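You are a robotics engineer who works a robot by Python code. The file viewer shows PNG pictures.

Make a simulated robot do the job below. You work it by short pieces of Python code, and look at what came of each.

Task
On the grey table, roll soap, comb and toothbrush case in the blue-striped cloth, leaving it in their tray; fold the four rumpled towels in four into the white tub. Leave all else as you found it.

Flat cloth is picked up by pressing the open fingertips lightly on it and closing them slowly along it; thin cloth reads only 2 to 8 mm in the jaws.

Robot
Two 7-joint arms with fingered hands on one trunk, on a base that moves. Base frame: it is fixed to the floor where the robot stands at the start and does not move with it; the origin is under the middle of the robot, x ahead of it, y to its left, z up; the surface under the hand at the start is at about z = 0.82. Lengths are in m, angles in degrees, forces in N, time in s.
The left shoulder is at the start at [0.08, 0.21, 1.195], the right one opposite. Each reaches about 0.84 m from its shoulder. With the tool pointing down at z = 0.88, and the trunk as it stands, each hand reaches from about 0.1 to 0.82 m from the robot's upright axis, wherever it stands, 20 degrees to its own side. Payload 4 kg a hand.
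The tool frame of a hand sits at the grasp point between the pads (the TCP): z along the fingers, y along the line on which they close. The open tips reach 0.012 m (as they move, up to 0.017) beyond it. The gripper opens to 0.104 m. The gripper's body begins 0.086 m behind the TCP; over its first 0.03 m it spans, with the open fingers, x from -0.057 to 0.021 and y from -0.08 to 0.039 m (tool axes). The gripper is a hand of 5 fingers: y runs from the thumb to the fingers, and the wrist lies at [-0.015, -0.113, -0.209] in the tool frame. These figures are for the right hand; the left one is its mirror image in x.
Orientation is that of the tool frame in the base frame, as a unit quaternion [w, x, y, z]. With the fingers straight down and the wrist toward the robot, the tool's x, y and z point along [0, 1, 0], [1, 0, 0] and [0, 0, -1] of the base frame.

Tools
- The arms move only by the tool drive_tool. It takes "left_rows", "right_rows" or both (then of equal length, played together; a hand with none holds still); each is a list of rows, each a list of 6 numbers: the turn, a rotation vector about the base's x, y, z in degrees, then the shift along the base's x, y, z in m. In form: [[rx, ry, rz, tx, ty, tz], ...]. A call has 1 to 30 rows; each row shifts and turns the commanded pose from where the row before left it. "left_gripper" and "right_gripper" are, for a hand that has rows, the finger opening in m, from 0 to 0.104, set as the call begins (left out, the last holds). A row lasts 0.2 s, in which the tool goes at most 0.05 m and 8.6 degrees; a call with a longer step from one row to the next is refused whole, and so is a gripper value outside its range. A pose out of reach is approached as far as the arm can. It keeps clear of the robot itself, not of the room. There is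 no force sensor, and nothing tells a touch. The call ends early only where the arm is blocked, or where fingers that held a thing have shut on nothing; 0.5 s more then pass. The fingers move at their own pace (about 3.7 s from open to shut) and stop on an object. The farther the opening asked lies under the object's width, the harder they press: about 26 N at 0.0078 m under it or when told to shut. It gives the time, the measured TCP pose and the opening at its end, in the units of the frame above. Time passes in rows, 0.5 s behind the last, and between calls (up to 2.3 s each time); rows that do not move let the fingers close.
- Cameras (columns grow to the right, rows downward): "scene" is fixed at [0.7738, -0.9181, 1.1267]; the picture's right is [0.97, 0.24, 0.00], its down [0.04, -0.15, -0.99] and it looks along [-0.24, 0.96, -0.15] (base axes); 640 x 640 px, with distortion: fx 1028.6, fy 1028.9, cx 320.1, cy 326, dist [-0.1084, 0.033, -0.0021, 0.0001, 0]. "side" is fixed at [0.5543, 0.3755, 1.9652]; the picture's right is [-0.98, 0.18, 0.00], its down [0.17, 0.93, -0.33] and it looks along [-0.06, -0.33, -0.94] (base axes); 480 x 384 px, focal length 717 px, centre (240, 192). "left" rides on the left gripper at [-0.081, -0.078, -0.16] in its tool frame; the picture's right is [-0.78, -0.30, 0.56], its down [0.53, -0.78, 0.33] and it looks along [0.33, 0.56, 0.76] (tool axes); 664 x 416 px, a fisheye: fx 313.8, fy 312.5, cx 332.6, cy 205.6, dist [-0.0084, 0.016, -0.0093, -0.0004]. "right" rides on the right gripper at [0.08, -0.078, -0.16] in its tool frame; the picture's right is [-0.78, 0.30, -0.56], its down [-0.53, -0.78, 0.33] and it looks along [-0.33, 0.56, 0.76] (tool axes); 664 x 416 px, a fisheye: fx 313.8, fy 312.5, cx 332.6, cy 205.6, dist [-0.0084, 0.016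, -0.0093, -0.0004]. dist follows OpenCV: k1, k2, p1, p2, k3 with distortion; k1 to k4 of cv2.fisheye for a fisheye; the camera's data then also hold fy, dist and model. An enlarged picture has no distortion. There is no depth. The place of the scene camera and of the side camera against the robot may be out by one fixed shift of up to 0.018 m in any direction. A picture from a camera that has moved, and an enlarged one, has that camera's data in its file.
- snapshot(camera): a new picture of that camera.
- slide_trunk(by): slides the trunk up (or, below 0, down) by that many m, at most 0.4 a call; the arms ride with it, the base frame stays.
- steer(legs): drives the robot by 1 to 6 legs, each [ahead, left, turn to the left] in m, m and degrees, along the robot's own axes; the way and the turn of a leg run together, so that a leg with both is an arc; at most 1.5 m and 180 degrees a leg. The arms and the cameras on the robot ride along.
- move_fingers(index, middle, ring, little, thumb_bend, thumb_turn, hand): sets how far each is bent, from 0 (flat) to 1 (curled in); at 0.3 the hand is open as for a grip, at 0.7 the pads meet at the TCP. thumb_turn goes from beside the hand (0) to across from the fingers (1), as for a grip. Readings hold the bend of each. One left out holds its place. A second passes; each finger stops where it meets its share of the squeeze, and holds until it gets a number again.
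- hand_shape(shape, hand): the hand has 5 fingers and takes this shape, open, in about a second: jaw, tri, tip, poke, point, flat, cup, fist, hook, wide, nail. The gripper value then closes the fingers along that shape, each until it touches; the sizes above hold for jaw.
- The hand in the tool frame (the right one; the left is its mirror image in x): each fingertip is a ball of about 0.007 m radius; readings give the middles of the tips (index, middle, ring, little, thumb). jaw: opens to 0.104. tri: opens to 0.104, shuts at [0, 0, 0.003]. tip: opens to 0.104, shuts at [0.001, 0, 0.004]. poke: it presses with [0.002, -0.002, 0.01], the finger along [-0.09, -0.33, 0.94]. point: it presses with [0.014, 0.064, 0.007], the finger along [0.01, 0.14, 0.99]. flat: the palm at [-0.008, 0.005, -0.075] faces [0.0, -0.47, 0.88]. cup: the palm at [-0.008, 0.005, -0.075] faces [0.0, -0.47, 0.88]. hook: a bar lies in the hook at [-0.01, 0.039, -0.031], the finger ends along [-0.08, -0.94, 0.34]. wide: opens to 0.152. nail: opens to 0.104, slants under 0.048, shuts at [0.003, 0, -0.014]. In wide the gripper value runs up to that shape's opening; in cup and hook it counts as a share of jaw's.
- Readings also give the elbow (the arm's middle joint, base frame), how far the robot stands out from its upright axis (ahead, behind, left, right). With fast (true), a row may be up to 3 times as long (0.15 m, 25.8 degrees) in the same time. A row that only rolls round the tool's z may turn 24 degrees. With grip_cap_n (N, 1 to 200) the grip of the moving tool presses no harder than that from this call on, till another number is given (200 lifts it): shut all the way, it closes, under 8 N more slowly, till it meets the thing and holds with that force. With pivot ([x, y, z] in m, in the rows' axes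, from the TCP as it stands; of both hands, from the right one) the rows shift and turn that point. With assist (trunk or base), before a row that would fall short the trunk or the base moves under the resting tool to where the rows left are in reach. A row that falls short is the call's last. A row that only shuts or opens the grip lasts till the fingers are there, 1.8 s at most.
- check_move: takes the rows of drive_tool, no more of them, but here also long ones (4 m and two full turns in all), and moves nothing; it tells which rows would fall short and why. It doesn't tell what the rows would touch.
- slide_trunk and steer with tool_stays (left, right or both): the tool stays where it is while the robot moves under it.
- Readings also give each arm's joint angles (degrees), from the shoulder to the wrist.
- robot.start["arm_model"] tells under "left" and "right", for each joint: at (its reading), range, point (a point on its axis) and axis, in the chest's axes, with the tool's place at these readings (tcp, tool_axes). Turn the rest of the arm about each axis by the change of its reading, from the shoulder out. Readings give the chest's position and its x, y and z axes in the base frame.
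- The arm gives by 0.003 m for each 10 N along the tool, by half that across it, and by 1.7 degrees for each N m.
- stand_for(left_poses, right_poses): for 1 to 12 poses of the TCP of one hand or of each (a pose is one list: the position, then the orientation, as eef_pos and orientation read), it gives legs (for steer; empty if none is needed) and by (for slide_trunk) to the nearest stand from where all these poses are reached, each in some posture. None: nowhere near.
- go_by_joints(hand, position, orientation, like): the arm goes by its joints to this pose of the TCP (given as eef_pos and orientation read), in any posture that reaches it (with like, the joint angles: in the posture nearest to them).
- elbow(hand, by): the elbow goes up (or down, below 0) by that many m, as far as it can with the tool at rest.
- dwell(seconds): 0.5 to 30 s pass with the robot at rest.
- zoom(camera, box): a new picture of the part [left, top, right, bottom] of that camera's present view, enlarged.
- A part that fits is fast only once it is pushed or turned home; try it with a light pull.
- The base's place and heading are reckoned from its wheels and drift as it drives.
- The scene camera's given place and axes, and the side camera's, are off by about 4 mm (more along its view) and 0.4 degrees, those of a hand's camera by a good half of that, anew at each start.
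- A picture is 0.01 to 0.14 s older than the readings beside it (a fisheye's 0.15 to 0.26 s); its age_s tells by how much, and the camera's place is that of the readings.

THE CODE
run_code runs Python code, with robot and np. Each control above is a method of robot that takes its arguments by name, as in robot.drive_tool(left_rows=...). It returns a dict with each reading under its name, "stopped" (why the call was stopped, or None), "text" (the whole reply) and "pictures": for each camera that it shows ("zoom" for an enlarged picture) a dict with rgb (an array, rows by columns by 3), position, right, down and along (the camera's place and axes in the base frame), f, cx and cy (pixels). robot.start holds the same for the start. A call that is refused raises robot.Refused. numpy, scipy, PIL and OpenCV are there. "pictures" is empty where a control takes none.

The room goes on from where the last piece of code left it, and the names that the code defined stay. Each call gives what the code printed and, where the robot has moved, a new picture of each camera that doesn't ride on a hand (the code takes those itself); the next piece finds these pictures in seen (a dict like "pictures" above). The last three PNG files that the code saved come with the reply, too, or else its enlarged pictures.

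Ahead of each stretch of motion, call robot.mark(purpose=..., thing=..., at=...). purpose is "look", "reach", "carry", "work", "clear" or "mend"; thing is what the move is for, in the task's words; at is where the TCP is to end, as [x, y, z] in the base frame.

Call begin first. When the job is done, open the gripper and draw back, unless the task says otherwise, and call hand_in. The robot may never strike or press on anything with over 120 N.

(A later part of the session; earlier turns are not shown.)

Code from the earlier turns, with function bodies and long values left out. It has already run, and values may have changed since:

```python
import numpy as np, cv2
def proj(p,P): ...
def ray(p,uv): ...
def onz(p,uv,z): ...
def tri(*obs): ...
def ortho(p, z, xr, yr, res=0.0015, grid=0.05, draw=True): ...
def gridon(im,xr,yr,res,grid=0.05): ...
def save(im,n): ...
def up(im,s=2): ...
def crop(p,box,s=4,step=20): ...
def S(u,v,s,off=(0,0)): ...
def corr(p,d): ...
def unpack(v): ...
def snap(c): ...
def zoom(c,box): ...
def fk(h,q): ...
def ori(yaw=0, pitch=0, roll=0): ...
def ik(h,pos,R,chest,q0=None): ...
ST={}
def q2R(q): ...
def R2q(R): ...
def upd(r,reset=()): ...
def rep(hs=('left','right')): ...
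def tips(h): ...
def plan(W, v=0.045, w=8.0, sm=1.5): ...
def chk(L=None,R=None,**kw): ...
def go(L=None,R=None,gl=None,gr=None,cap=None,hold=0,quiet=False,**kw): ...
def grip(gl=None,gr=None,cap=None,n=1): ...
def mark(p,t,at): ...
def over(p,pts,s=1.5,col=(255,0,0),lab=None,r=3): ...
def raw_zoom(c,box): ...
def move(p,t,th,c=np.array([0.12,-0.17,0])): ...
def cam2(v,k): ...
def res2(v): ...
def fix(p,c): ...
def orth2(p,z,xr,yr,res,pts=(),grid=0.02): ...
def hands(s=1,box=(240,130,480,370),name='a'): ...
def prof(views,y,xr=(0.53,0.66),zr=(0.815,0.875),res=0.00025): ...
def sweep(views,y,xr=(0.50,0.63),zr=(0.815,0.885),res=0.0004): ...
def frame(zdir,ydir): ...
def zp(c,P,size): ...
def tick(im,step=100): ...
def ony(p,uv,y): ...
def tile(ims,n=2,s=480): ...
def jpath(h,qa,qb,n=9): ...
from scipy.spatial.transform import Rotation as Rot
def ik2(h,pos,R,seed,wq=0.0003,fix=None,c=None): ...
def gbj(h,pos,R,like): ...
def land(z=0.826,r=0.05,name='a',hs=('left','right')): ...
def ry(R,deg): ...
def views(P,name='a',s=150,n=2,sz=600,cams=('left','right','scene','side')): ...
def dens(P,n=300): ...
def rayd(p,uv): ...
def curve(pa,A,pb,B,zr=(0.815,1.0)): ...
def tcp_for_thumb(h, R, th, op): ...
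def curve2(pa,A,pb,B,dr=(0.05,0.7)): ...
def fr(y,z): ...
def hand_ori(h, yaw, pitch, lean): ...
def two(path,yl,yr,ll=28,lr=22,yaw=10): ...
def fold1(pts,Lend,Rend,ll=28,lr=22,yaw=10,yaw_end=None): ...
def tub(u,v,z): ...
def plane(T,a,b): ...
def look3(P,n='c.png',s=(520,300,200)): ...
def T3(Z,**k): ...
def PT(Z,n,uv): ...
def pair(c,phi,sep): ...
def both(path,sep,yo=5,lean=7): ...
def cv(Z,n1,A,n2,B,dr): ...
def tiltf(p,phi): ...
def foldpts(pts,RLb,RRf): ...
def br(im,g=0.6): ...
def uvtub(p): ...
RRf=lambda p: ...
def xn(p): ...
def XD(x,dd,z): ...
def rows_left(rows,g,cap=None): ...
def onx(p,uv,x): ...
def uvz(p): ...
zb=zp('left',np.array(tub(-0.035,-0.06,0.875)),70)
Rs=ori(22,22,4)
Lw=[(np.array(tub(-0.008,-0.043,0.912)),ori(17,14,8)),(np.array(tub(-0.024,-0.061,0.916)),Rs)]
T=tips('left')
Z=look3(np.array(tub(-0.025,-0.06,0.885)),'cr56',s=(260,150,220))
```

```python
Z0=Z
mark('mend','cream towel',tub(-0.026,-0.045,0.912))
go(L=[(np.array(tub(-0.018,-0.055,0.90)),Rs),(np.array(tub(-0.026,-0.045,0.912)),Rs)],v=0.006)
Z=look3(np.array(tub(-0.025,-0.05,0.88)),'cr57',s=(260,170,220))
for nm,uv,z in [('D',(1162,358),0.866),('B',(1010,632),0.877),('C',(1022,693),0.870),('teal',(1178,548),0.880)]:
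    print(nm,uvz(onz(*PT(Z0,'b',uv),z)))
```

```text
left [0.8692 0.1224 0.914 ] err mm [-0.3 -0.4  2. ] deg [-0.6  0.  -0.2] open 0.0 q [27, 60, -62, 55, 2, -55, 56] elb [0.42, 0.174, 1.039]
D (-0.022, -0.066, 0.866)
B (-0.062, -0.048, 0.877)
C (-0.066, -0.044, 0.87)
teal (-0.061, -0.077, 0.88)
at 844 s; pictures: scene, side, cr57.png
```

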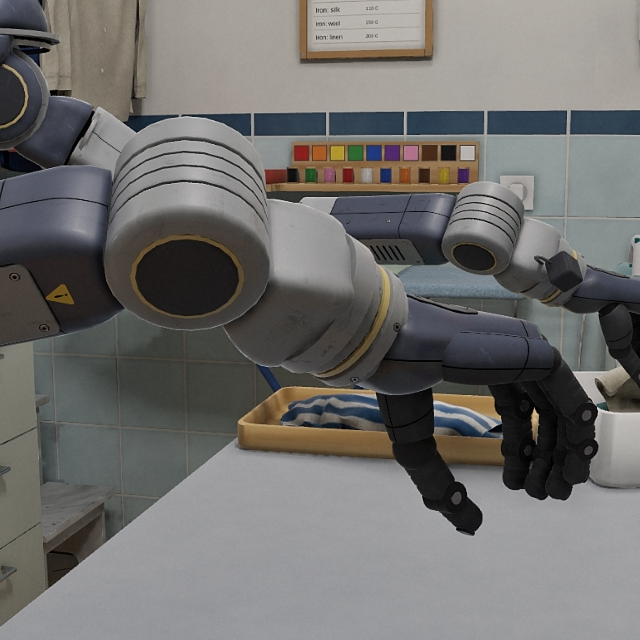

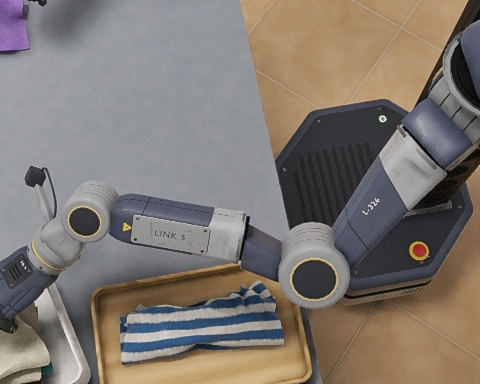

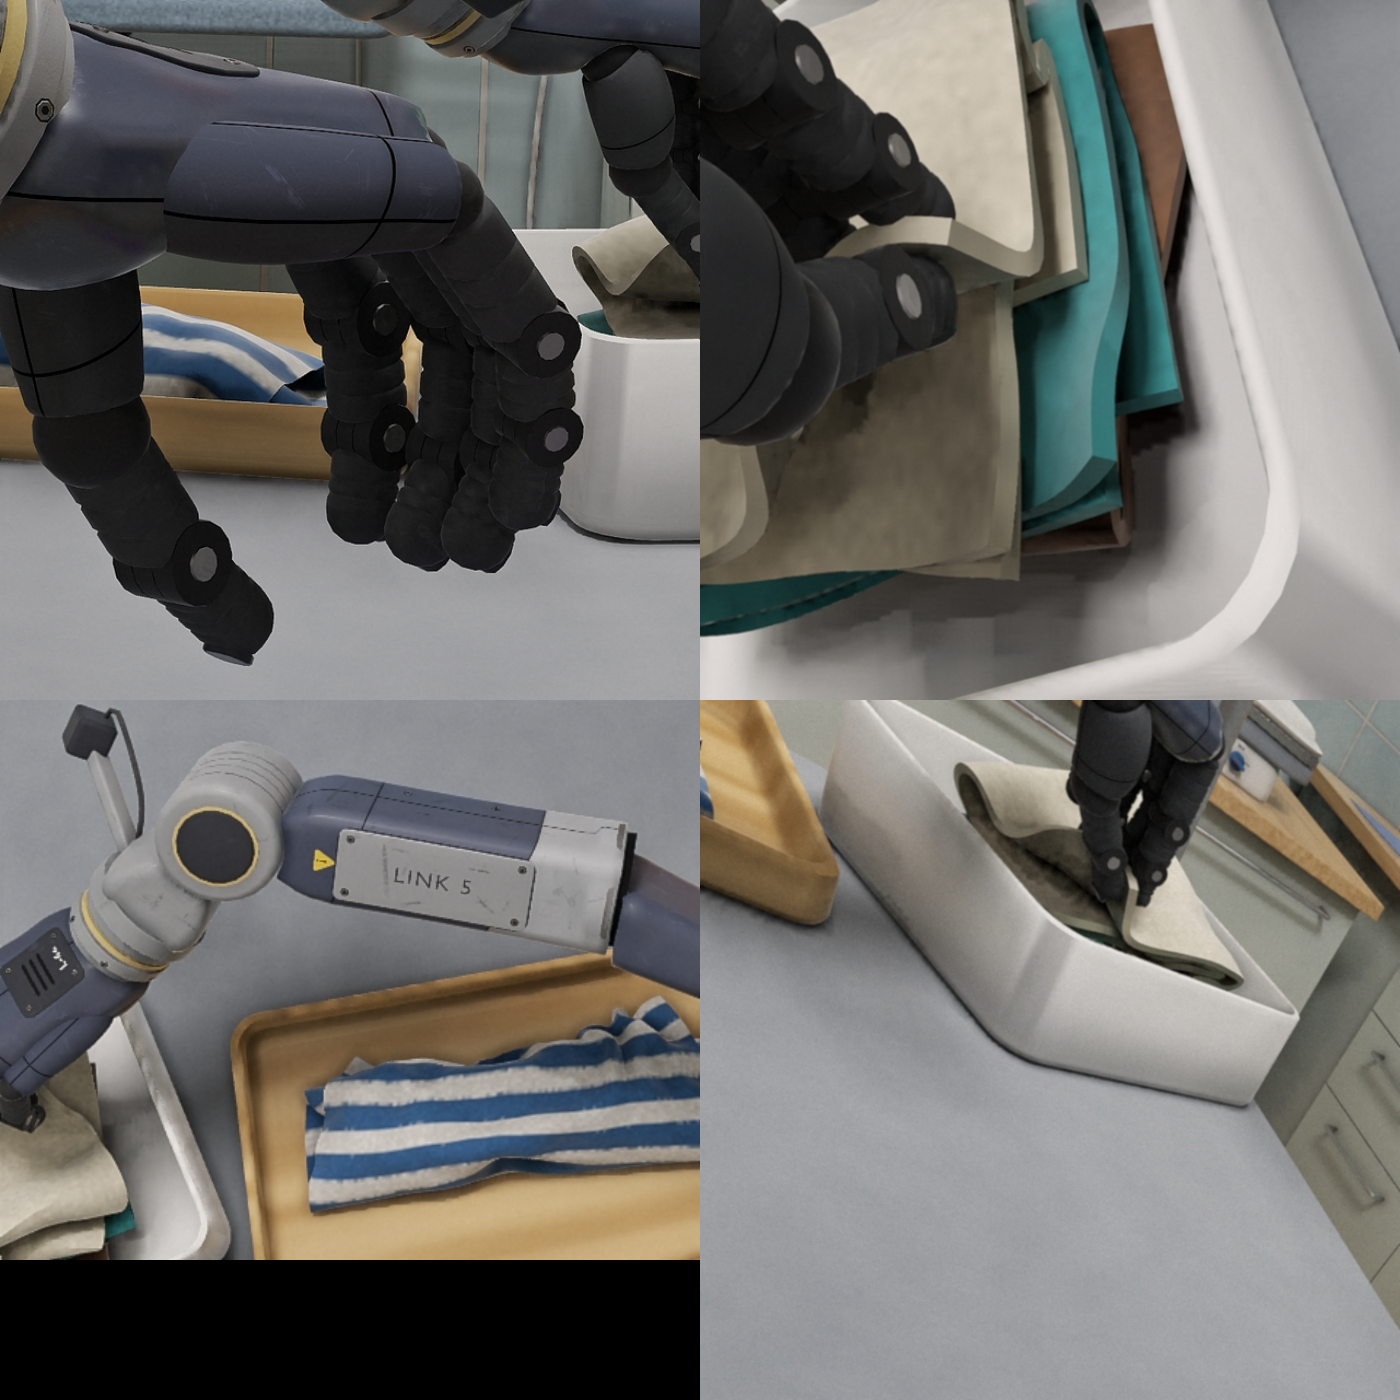

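```python
for nm,a,b,z in [('D',(1162,358),(1087,278),0.866),('B',(1010,632),(1010,548),0.877),('C',(1022,693),(1018,578),0.870),('teal',(1178,548),(1117,462),0.88)]:
    r=tri(PT(Z0,'b',a),PT(Z,'b',b)); print(nm,uvz(r[0]),np.round(r[1],4),uvz(onz(*PT(Z,'b',b),z)))
print('pleat',uvz(onz(*PT(Z,'b',(1042,42)),0.874)),uvz(onz(*PT(Z,'b',(1030,90)),0.874)))
save(br(snap('left')['rgb']),'cr58.png')
```

```text
D (0.029, -0.025, 0.81) [0.0032 0.0032] (-0.012, -0.056, 0.866)
B (-0.05, -0.025, 0.853) [0.0029 0.0029] (-0.066, -0.042, 0.877)
C (-0.052, -0.018, 0.842) [0.0013 0.0013] (-0.067, -0.038, 0.87)
teal (-0.015, -0.023, 0.805) [0.0012 0.0012] (-0.059, -0.065, 0.88)
pleat (0.05, -0.057, 0.874) (0.037, -0.053, 0.874)
at 844 s; pictures: cr58.png
```

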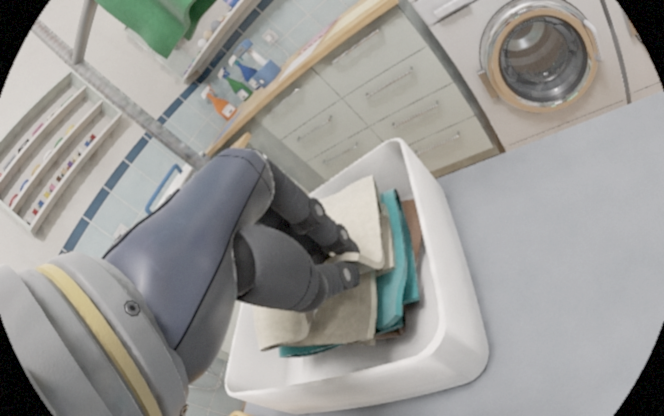

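```python
Lw=[(np.array(tub(-0.012,-0.035,0.96)),hand_ori('left',-20,22,0)),(np.array(tub(0.005,-0.005,1.06)),hand_ori('left',-15,22,6))]
Lw2=[(np.array(tub(-0.005,0.0,1.16)),hand_ori('left',-12,22,12)),(np.array(tub(-0.04,-0.02,1.25)),hand_ori('left',-8,22,20)),(np.array([0.76,0.02,1.25]),hand_ori('left',0,18,35)),(np.array([0.66,-0.08,1.16]),hand_ori('left',5,12,45))]
chk(L=Lw+Lw2,v=0.03,w=6)
mark('mend','cream towel',Lw2[-1][0])
go(L=Lw,v=0.018,w=4)
Z=look3(np.array(tub(-0.0,0,0.93)),'cr59',s=(260,280,220))
```

```text
25 rows: every row is in reach
left fingertips at the last pose, as now bent (base frame): [[0.662, -0.089, 1.164], [0.663, -0.077, 1.151], [0.665, -0.061, 1.142], [0.669, -0.042, 1.141], [0.65, -0.083, 1.158]]
left [0.8889 0.1693 1.0618] err mm [-0.2 -0.2  1.8] deg [-0.3 -0.1  0. ] open 0.0 q [35, 75, -53, 55, 35, -53, 29] elb [0.425, 0.219, 1.104]
at 847 s; pictures: scene, side, cr59.png
```

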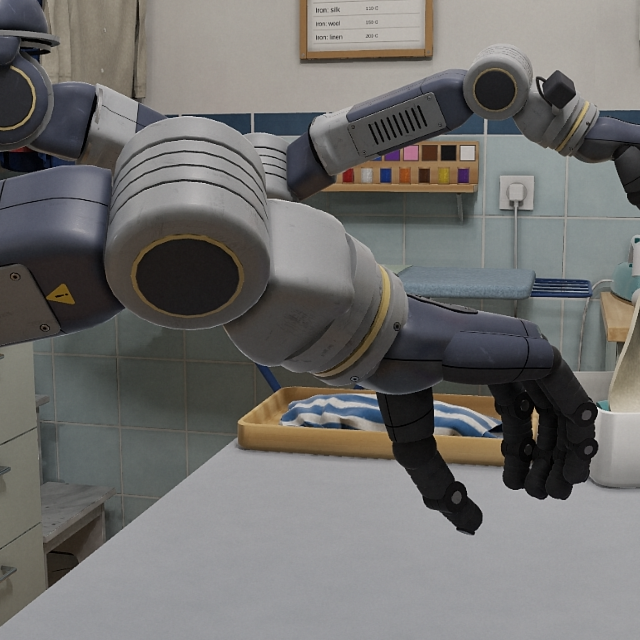

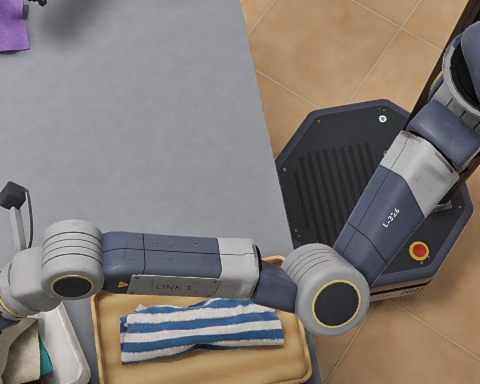

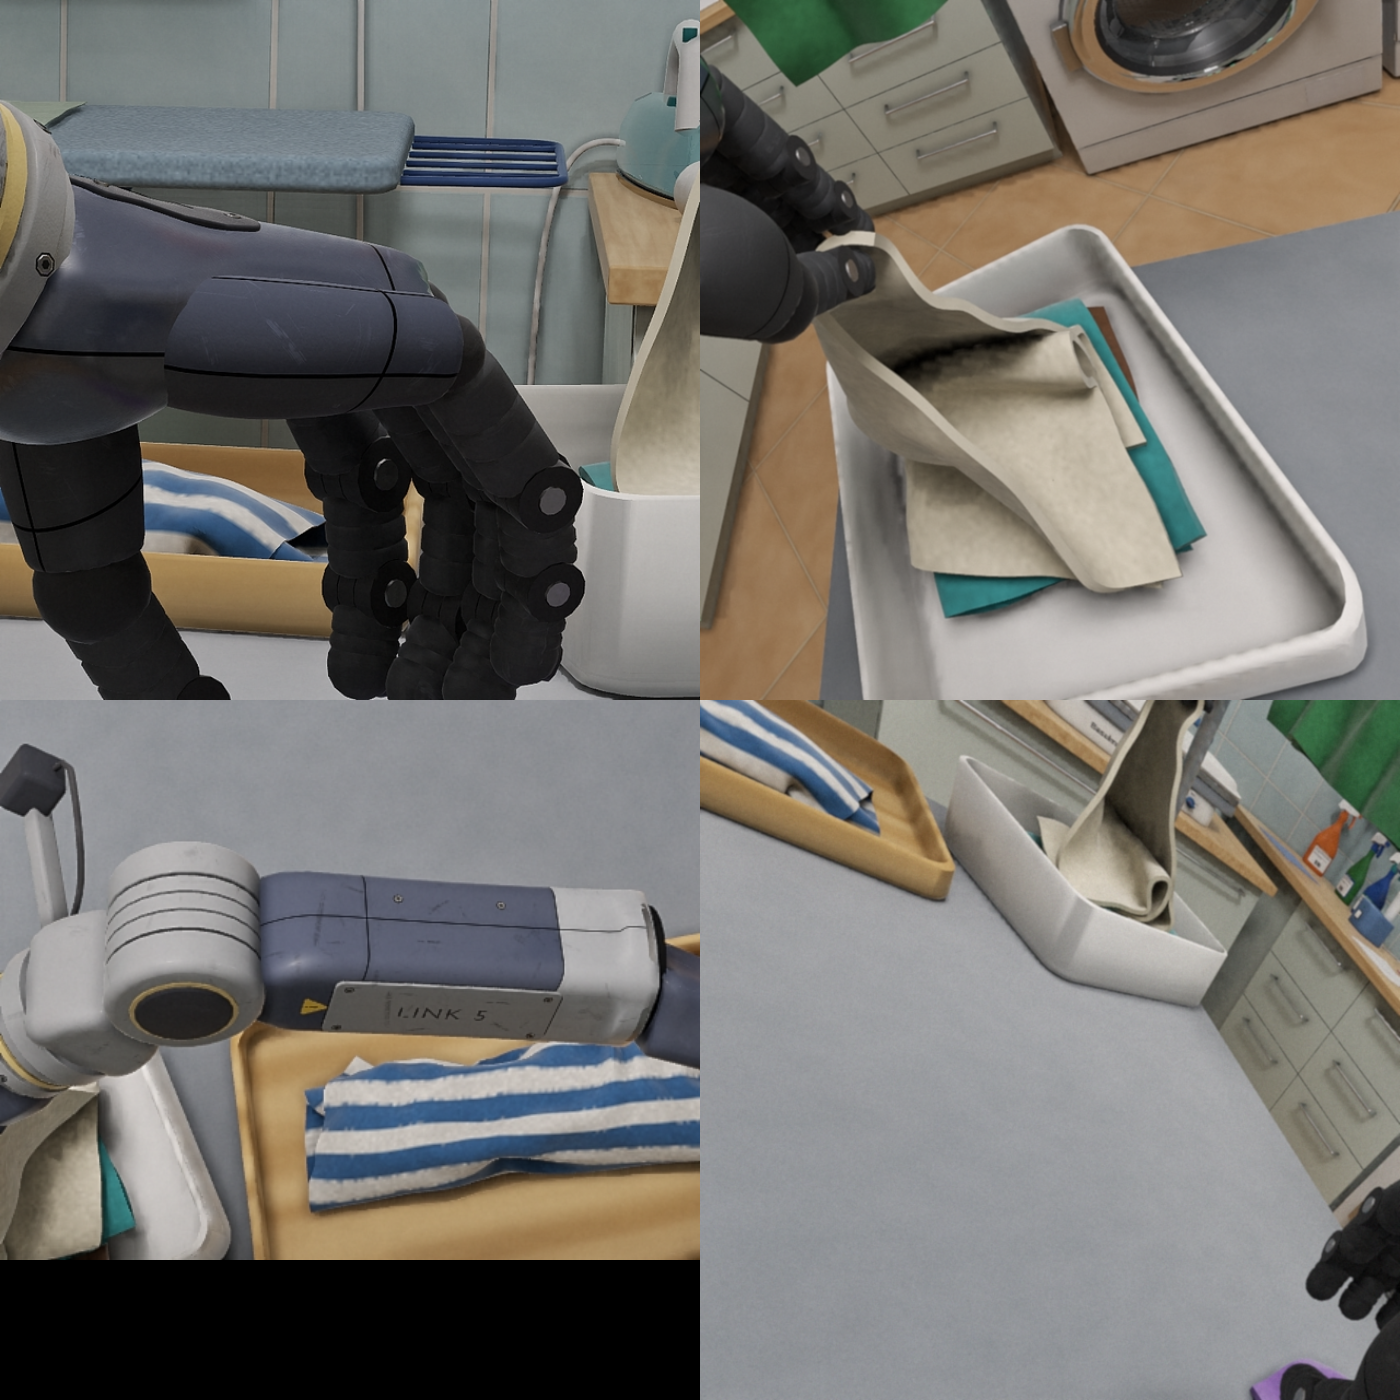

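```python
mark('mend','cream towel',Lw2[-1][0])
go(L=Lw2[:2],v=0.018,w=4)
Z=look3(np.array(tub(-0.02,0,0.95)),'cr60',s=(260,280,220))
```

```text
left [0.8491 0.1423 1.2515] err mm [-0.4 -1.   1.5] deg [-0.2  0.1 -0. ] open 0.0 q [36, 92, -37, 51, 60, -68, 15] elb [0.436, 0.227, 1.187]
at 850 s; pictures: scene, side, cr60.png
```

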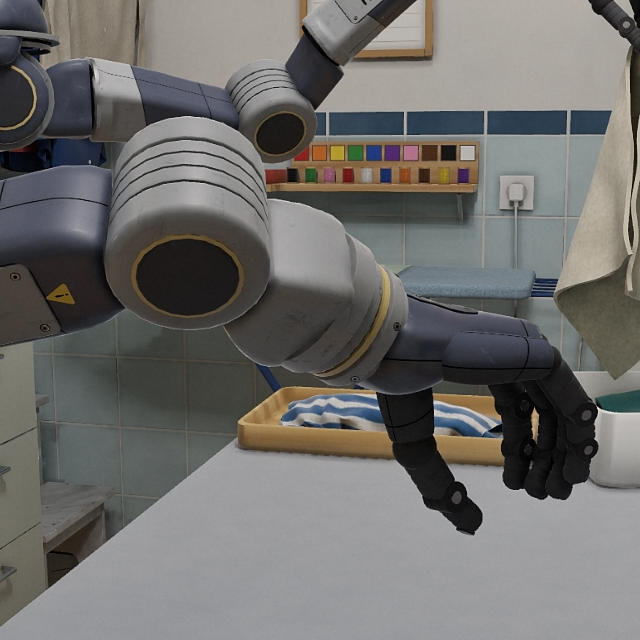

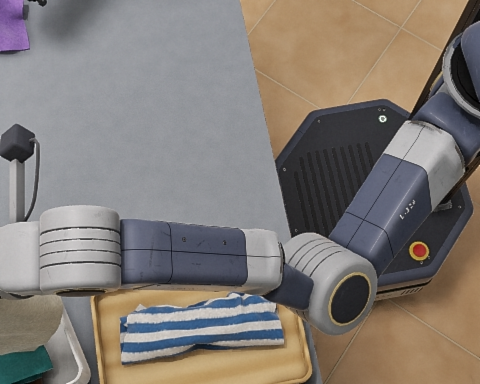

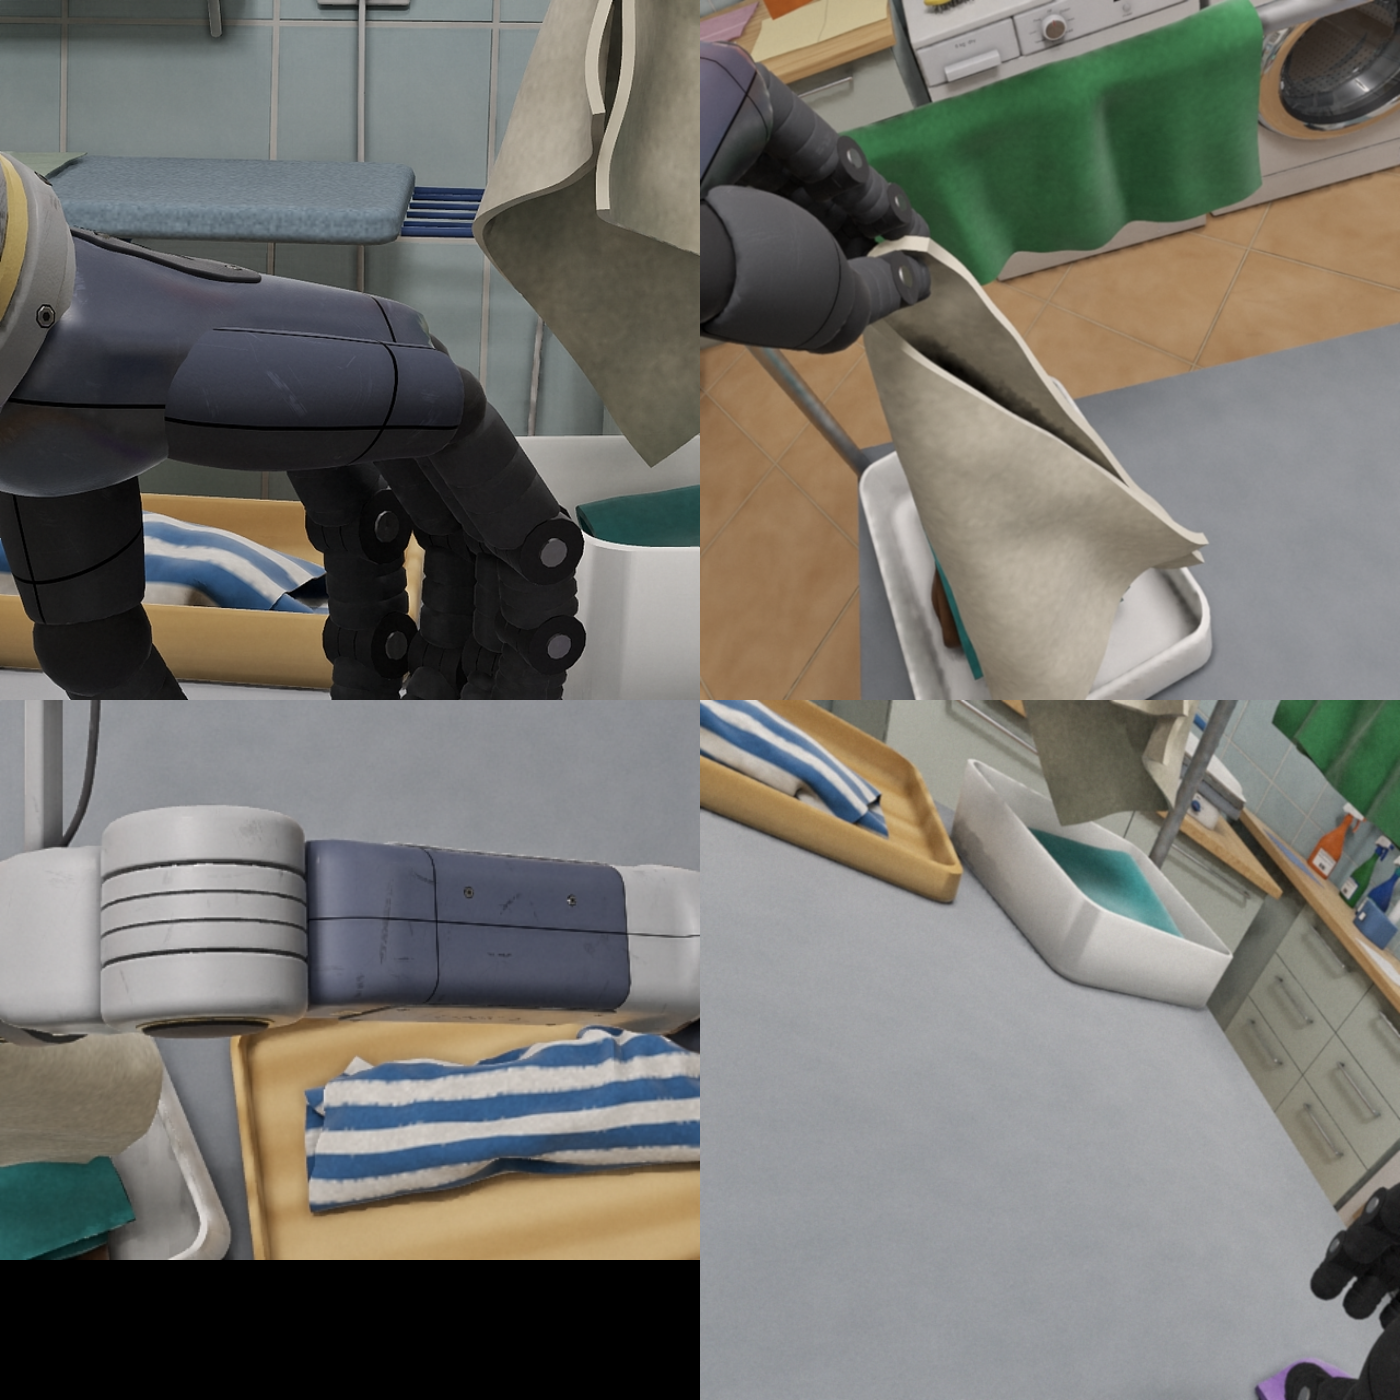

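```python
Lw=[(np.array([0.76,0.02,1.25]),hand_ori('left',0,18,32)),(np.array([0.66,-0.07,1.175]),hand_ori('left',5,12,42))]
Rw=[(np.array([0.71,-0.35,0.96]),hand_ori('right',25,12,32)),(np.array([0.675,-0.27,0.965]),hand_ori('right',5,0,62))]
chk(L=Lw,R=Rw,v=0.02,w=7)
mark('mend','cream towel',Lw[-1][0])
go(L=Lw,R=Rw,v=0.018,w=6,gr=0.036,hold=3)
Z=look3(np.array([0.665,-0.14,0.98]),'cr61',s=(400,260,200))
```

```text
17 rows: every row is in reach
left fingertips at the last pose, as now bent (base frame): [[0.663, -0.08, 1.179], [0.663, -0.066, 1.166], [0.666, -0.051, 1.158], [0.669, -0.031, 1.158], [0.651, -0.073, 1.173]]
right fingertips at the last pose, as now bent (base frame): [[0.694, -0.261, 0.969], [0.695, -0.269, 0.954], [0.697, -0.28, 0.941], [0.699, -0.297, 0.934], [0.654, -0.268, 0.964]]
left [ 0.6591 -0.071   1.1771] err mm [-0.9 -1.   2.1] deg [-0.5  0.4 -0.3] open 0.0 q [38, 66, -38, 101, 68, -79, 45] elb [0.4, 0.218, 1.056]
right [ 0.675  -0.2696  0.9648] err mm [-0.   0.4 -0.2] deg [-0.2 -0.1 -0.1] open 0.0358 q [56, 45, -69, 85, 91, -51, 19] elb [0.298, -0.56, 0.977]
at 857 s; pictures: scene, side, cr61.png
```

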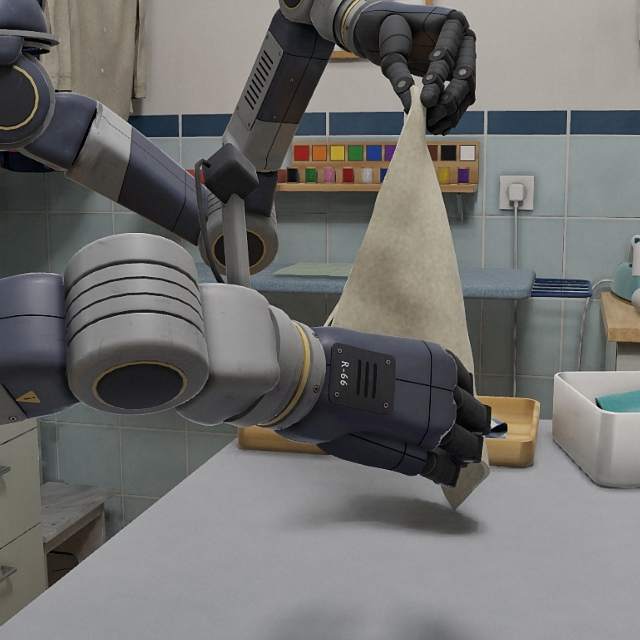

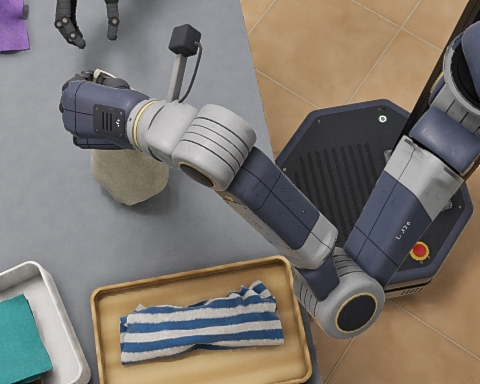

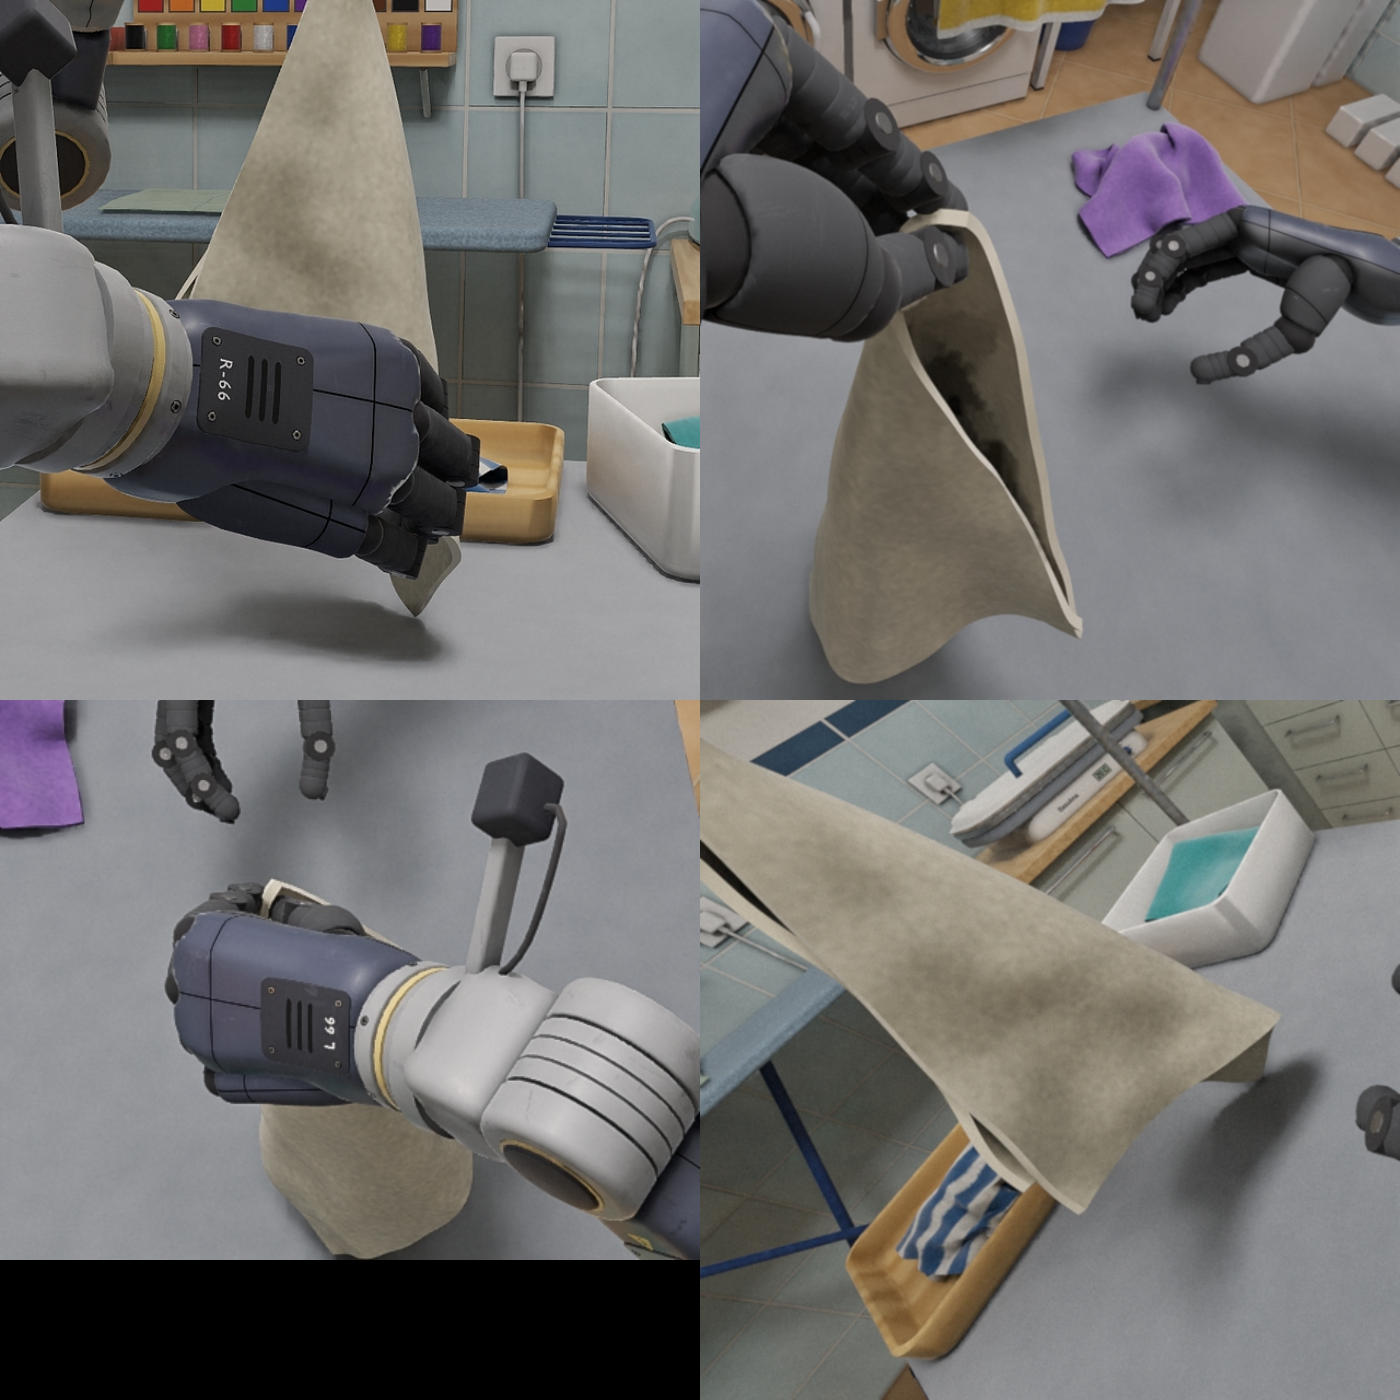

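```python
P0=T3(Z,b=(1080,630),d=(1085,1212))
Z=look3(P0,'cr62',s=(200,60,100))
```

```text
[ 0.5738 -0.1293  0.9479] [0.0018 0.0018]
at 860 s; pictures: cr62.png
```

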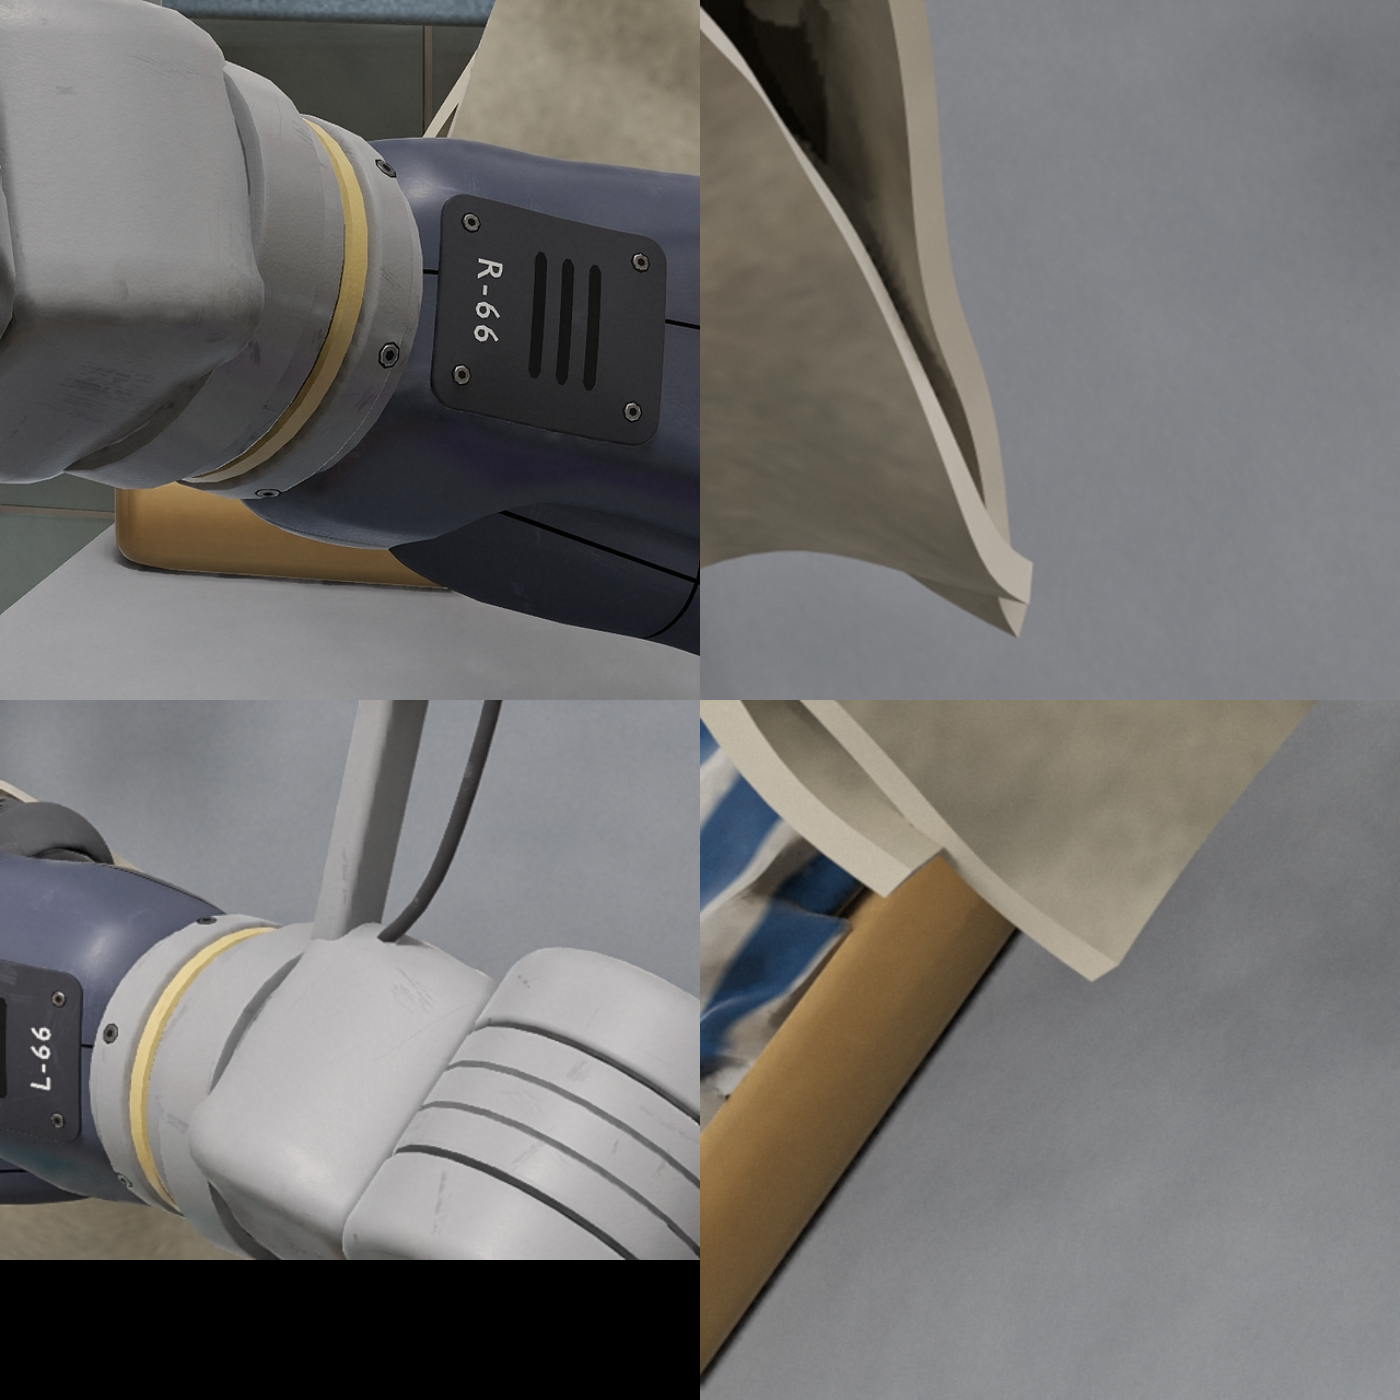

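```python
D_=T3(Z,b=(1022,628),d=(1105,974)); B_=T3(Z,b=(1030,582),d=(915,872))
print(cv(Z,'b',[(1018,636),(960,605),(912,575)],'d',[(1119,965),(1160,895),(1215,825),(1310,705)],None) if False else '')
for uv in [(960,606),(912,576)]:
    best=None
    pts=np.array([(1092,982),(1119,965),(1160,895),(1215,825),(1310,705)],float)
    for i in range(1,len(pts)-1):
        for t in np.linspace(0,1,21):
            q=pts[i]*(1-t)+pts[i+1]*t; r=tri(PT(Z,'b',uv),PT(Z,'d',q)); e=max(r[1])
            if best is None or e<best[0]: best=(e,r[0],q)
    print('lower edge',np.round(best[1],4),round(best[0],4),best[2], np.round((best[1]-D_)/np.linalg.norm(best[1]-D_),2))
for uv in [(990,440),(965,350)]:
    best=None
    pts=np.array([(1105,974),(1020,915),(940,835),(880,765),(820,700)],float)
    for i in range(0,len(pts)-1):
        for t in np.linspace(0,1,21):
            q=pts[i]*(1-t)+pts[i+1]*t; r=tri(PT(Z,'b',uv),PT(Z,'d',q)); e=max(r[1])
            if best is None or e<best[0]: best=(e,r[0],q)
    print('upper edge',np.round(best[1],4),round(best[0],4),best[2], np.round((best[1]-D_)/np.linalg.norm(best[1]-D_),2))
```

```text
[ 0.5771 -0.1255  0.947 ] [0.0003 0.0003]
[ 0.5794 -0.1217  0.9714] [0.0006 0.0006]
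lower edge [ 0.5824 -0.1201  0.9431] 0.0 [1141.55  926.5 ] [ 0.62  0.63 -0.46]
lower edge [ 0.5879 -0.1164  0.9408] 0.0001 [1173.75  877.5 ] [ 0.7   0.59 -0.4 ]
upper edge [ 0.5913 -0.1193  0.9907] 0.0001 [820. 700.] [0.31 0.13 0.94]
upper edge [ 0.5959 -0.1214  0.9924] 0.0046 [820. 700.] [0.38 0.08 0.92]
at 860 s; pictures: none, as the robot has not moved
```

```python
G=D_+0.016*np.array([0.7,0.6,-0.4])+0.012*np.array([0.3,0.13,0.94])
Rg=hand_ori('right',-48,0,84); ez=Rg.apply([0,0,1]); print(np.round(G,4),np.round(ez,2),np.round(Rg.apply([0,1,0]),2))
Rw=[(np.array([0.60,-0.235,0.958]),hand_ori('right',-22,0,74)),(G-0.055*ez,Rg),(G,Rg)]
chk(R=Rw,v=0.02,w=6)
```

```text
[ 0.5919 -0.1143  0.9519] [ 0.74  0.67 -0.1 ] [ 0.67 -0.74 -0.  ]
15 rows: every row is in reach
right fingertips at the last pose, as now bent (base frame): [[0.612, -0.129, 0.957], [0.61, -0.13, 0.94], [0.607, -0.135, 0.924], [0.597, -0.144, 0.911], [0.576, -0.092, 0.951]]
at 861 s; pictures: scene, side
```

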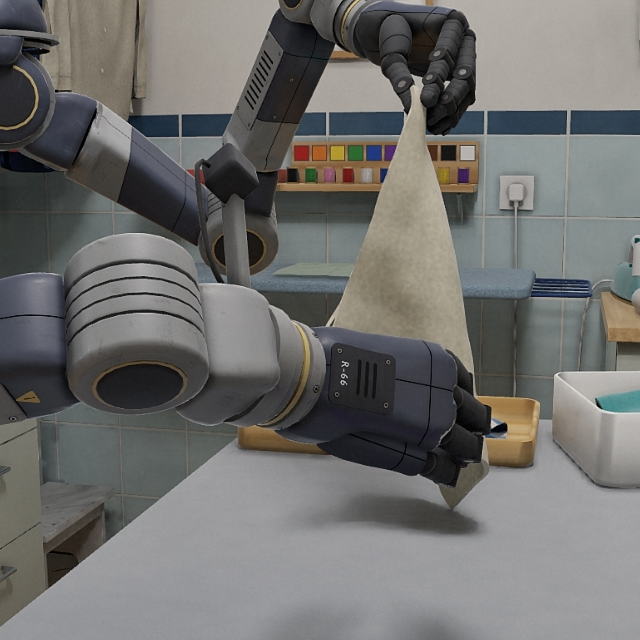

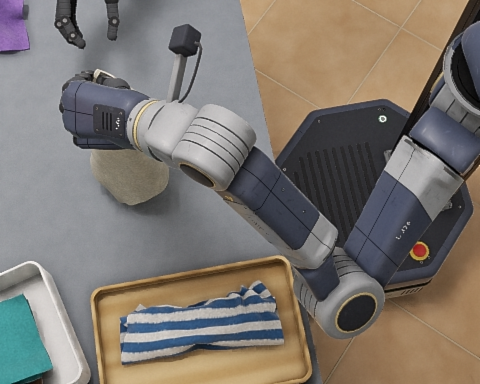

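```python
mark('reach','cream towel',G)
go(R=Rw[:2],v=0.02,w=6,gr=0.028,hold=2)
Z=look3(D_,'cr63',s=(200,90,100))
```

```text
right [ 0.5509 -0.1498  0.9581] err mm [-0.4  1.1  0.5] deg [0.  0.1 0. ] open 0.0274 q [82, 16, -146, 110, -72, -62, 166] elb [0.201, -0.478, 0.911]
at 864 s; pictures: scene, side, cr63.png
```

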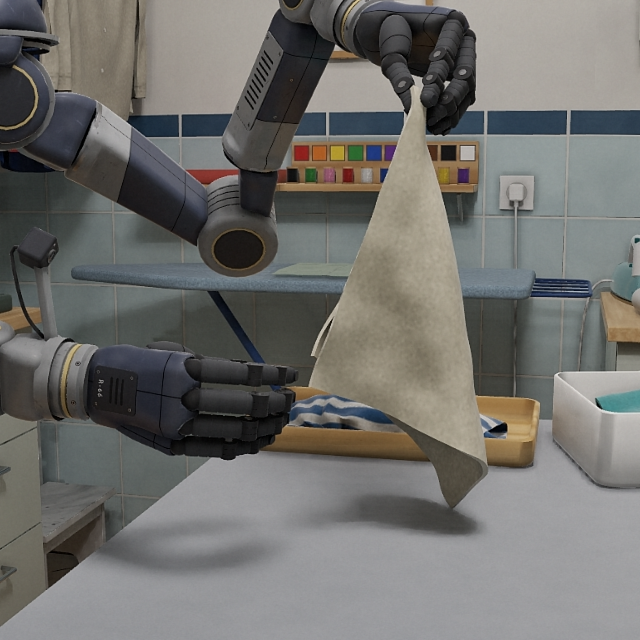

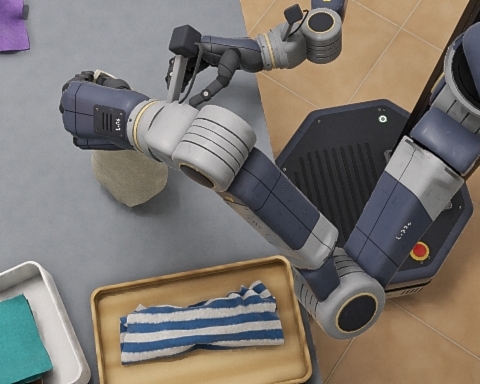

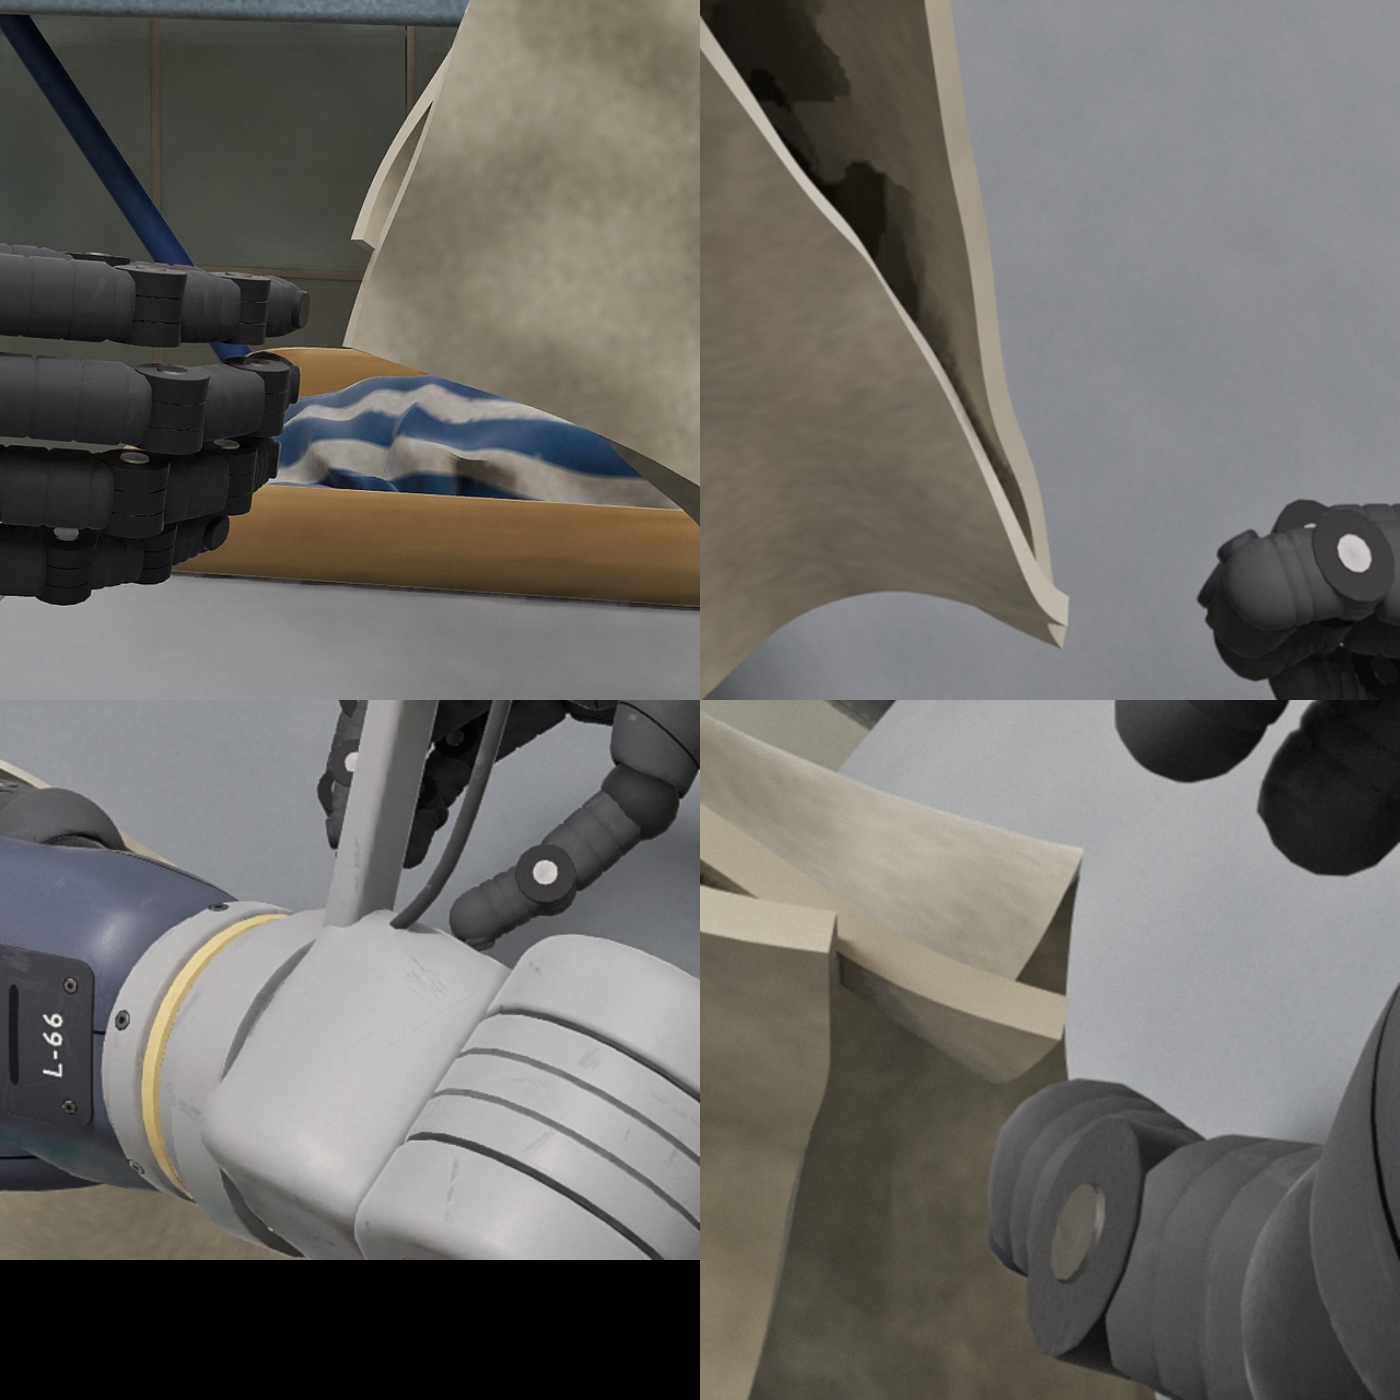

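```python
D_=T3(Z,a=(346,346),b=(1063,643),d=(1066,1015)); B_=T3(Z,a=(362,244),b=(1067,610),d=(834,932))
G=D_+0.017*np.array([0.7,0.6,-0.4])+0.012*np.array([0.3,0.13,0.94]); print(G)
c0=np.array([0.56,-0.135,1.10]); l,r=pair(c0,-10,0.212); print(l,r)
Rf=Rot.from_euler('z',-10,degrees=True)*hand_ori('right',16,0,28)
chk(R=[(G,Rg),(np.array([0.585,-0.18,1.01]),hand_ori('right',-10,0,62)),(np.array([0.56,-0.235,1.09]),Rf)],v=0.02,w=6)
print(ST["right joints allow a turn about the tool's z of"])
```

```text
[ 0.5755 -0.1271  0.9487] [0.0007 0.0011 0.0007]
[ 0.5778 -0.1222  0.9725] [0.0011 0.0012 0.0006]
[ 0.5910368  -0.11536948  0.95320531]
[ 0.57840671 -0.03061038  1.1       ] [ 0.54159329 -0.23938962  1.1       ]
18 rows: every row is in reach
right fingertips at the last pose, as now bent (base frame): [[0.58, -0.225, 1.09], [0.581, -0.24, 1.082], [0.584, -0.256, 1.077], [0.588, -0.274, 1.081], [0.538, -0.235, 1.088]]
[160.0, -350.0]
at 864 s; pictures: scene, side
```

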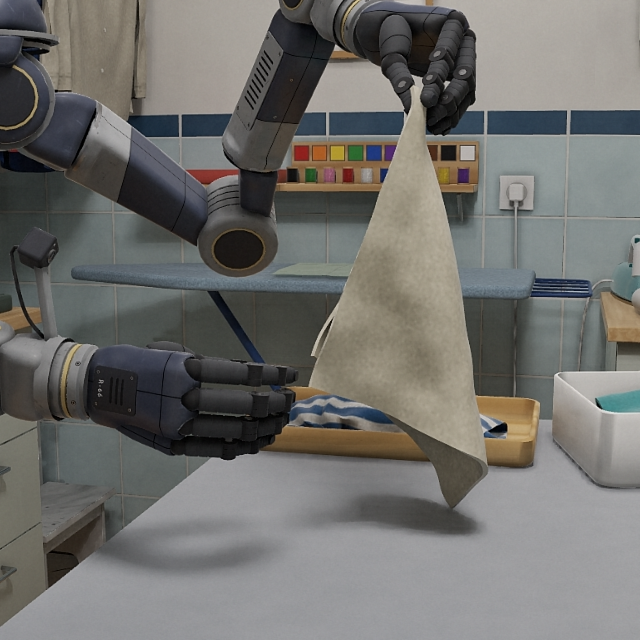

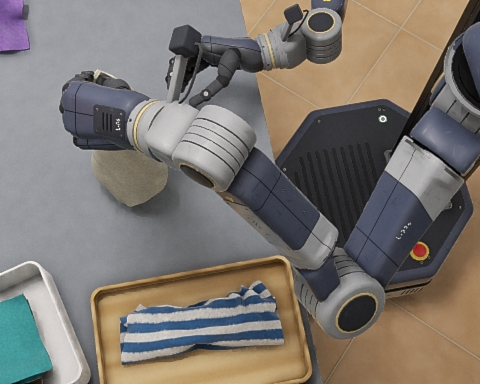

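```python
mark('reach','cream towel',G)
go(R=[(G,Rg)],v=0.012)
grip(gr=0.0,cap=20,n=1)
T=tips('right'); print(np.linalg.norm(np.array(T[0])-np.array(T[4])))
Z=look3(G,'cr64',s=(200,90,100))
```

```text
right [ 0.5906 -0.1143  0.9533] err mm [-0.4  1.1  0.1] deg [0.  0.1 0. ] open 0.0274 q [70, 4, -126, 101, -74, -53, 162] elb [0.195, -0.416, 0.8959]
right [ 0.591  -0.1149  0.9537] err mm [-0.   0.5  0.5] deg [0.  0.1 0. ] open 0.0 q [70, 5, -126, 101, -74, -53, 162] elb [0.195, -0.416, 0.8959]
0.01636123467223676
at 868 s; pictures: scene, side, cr64.png
```

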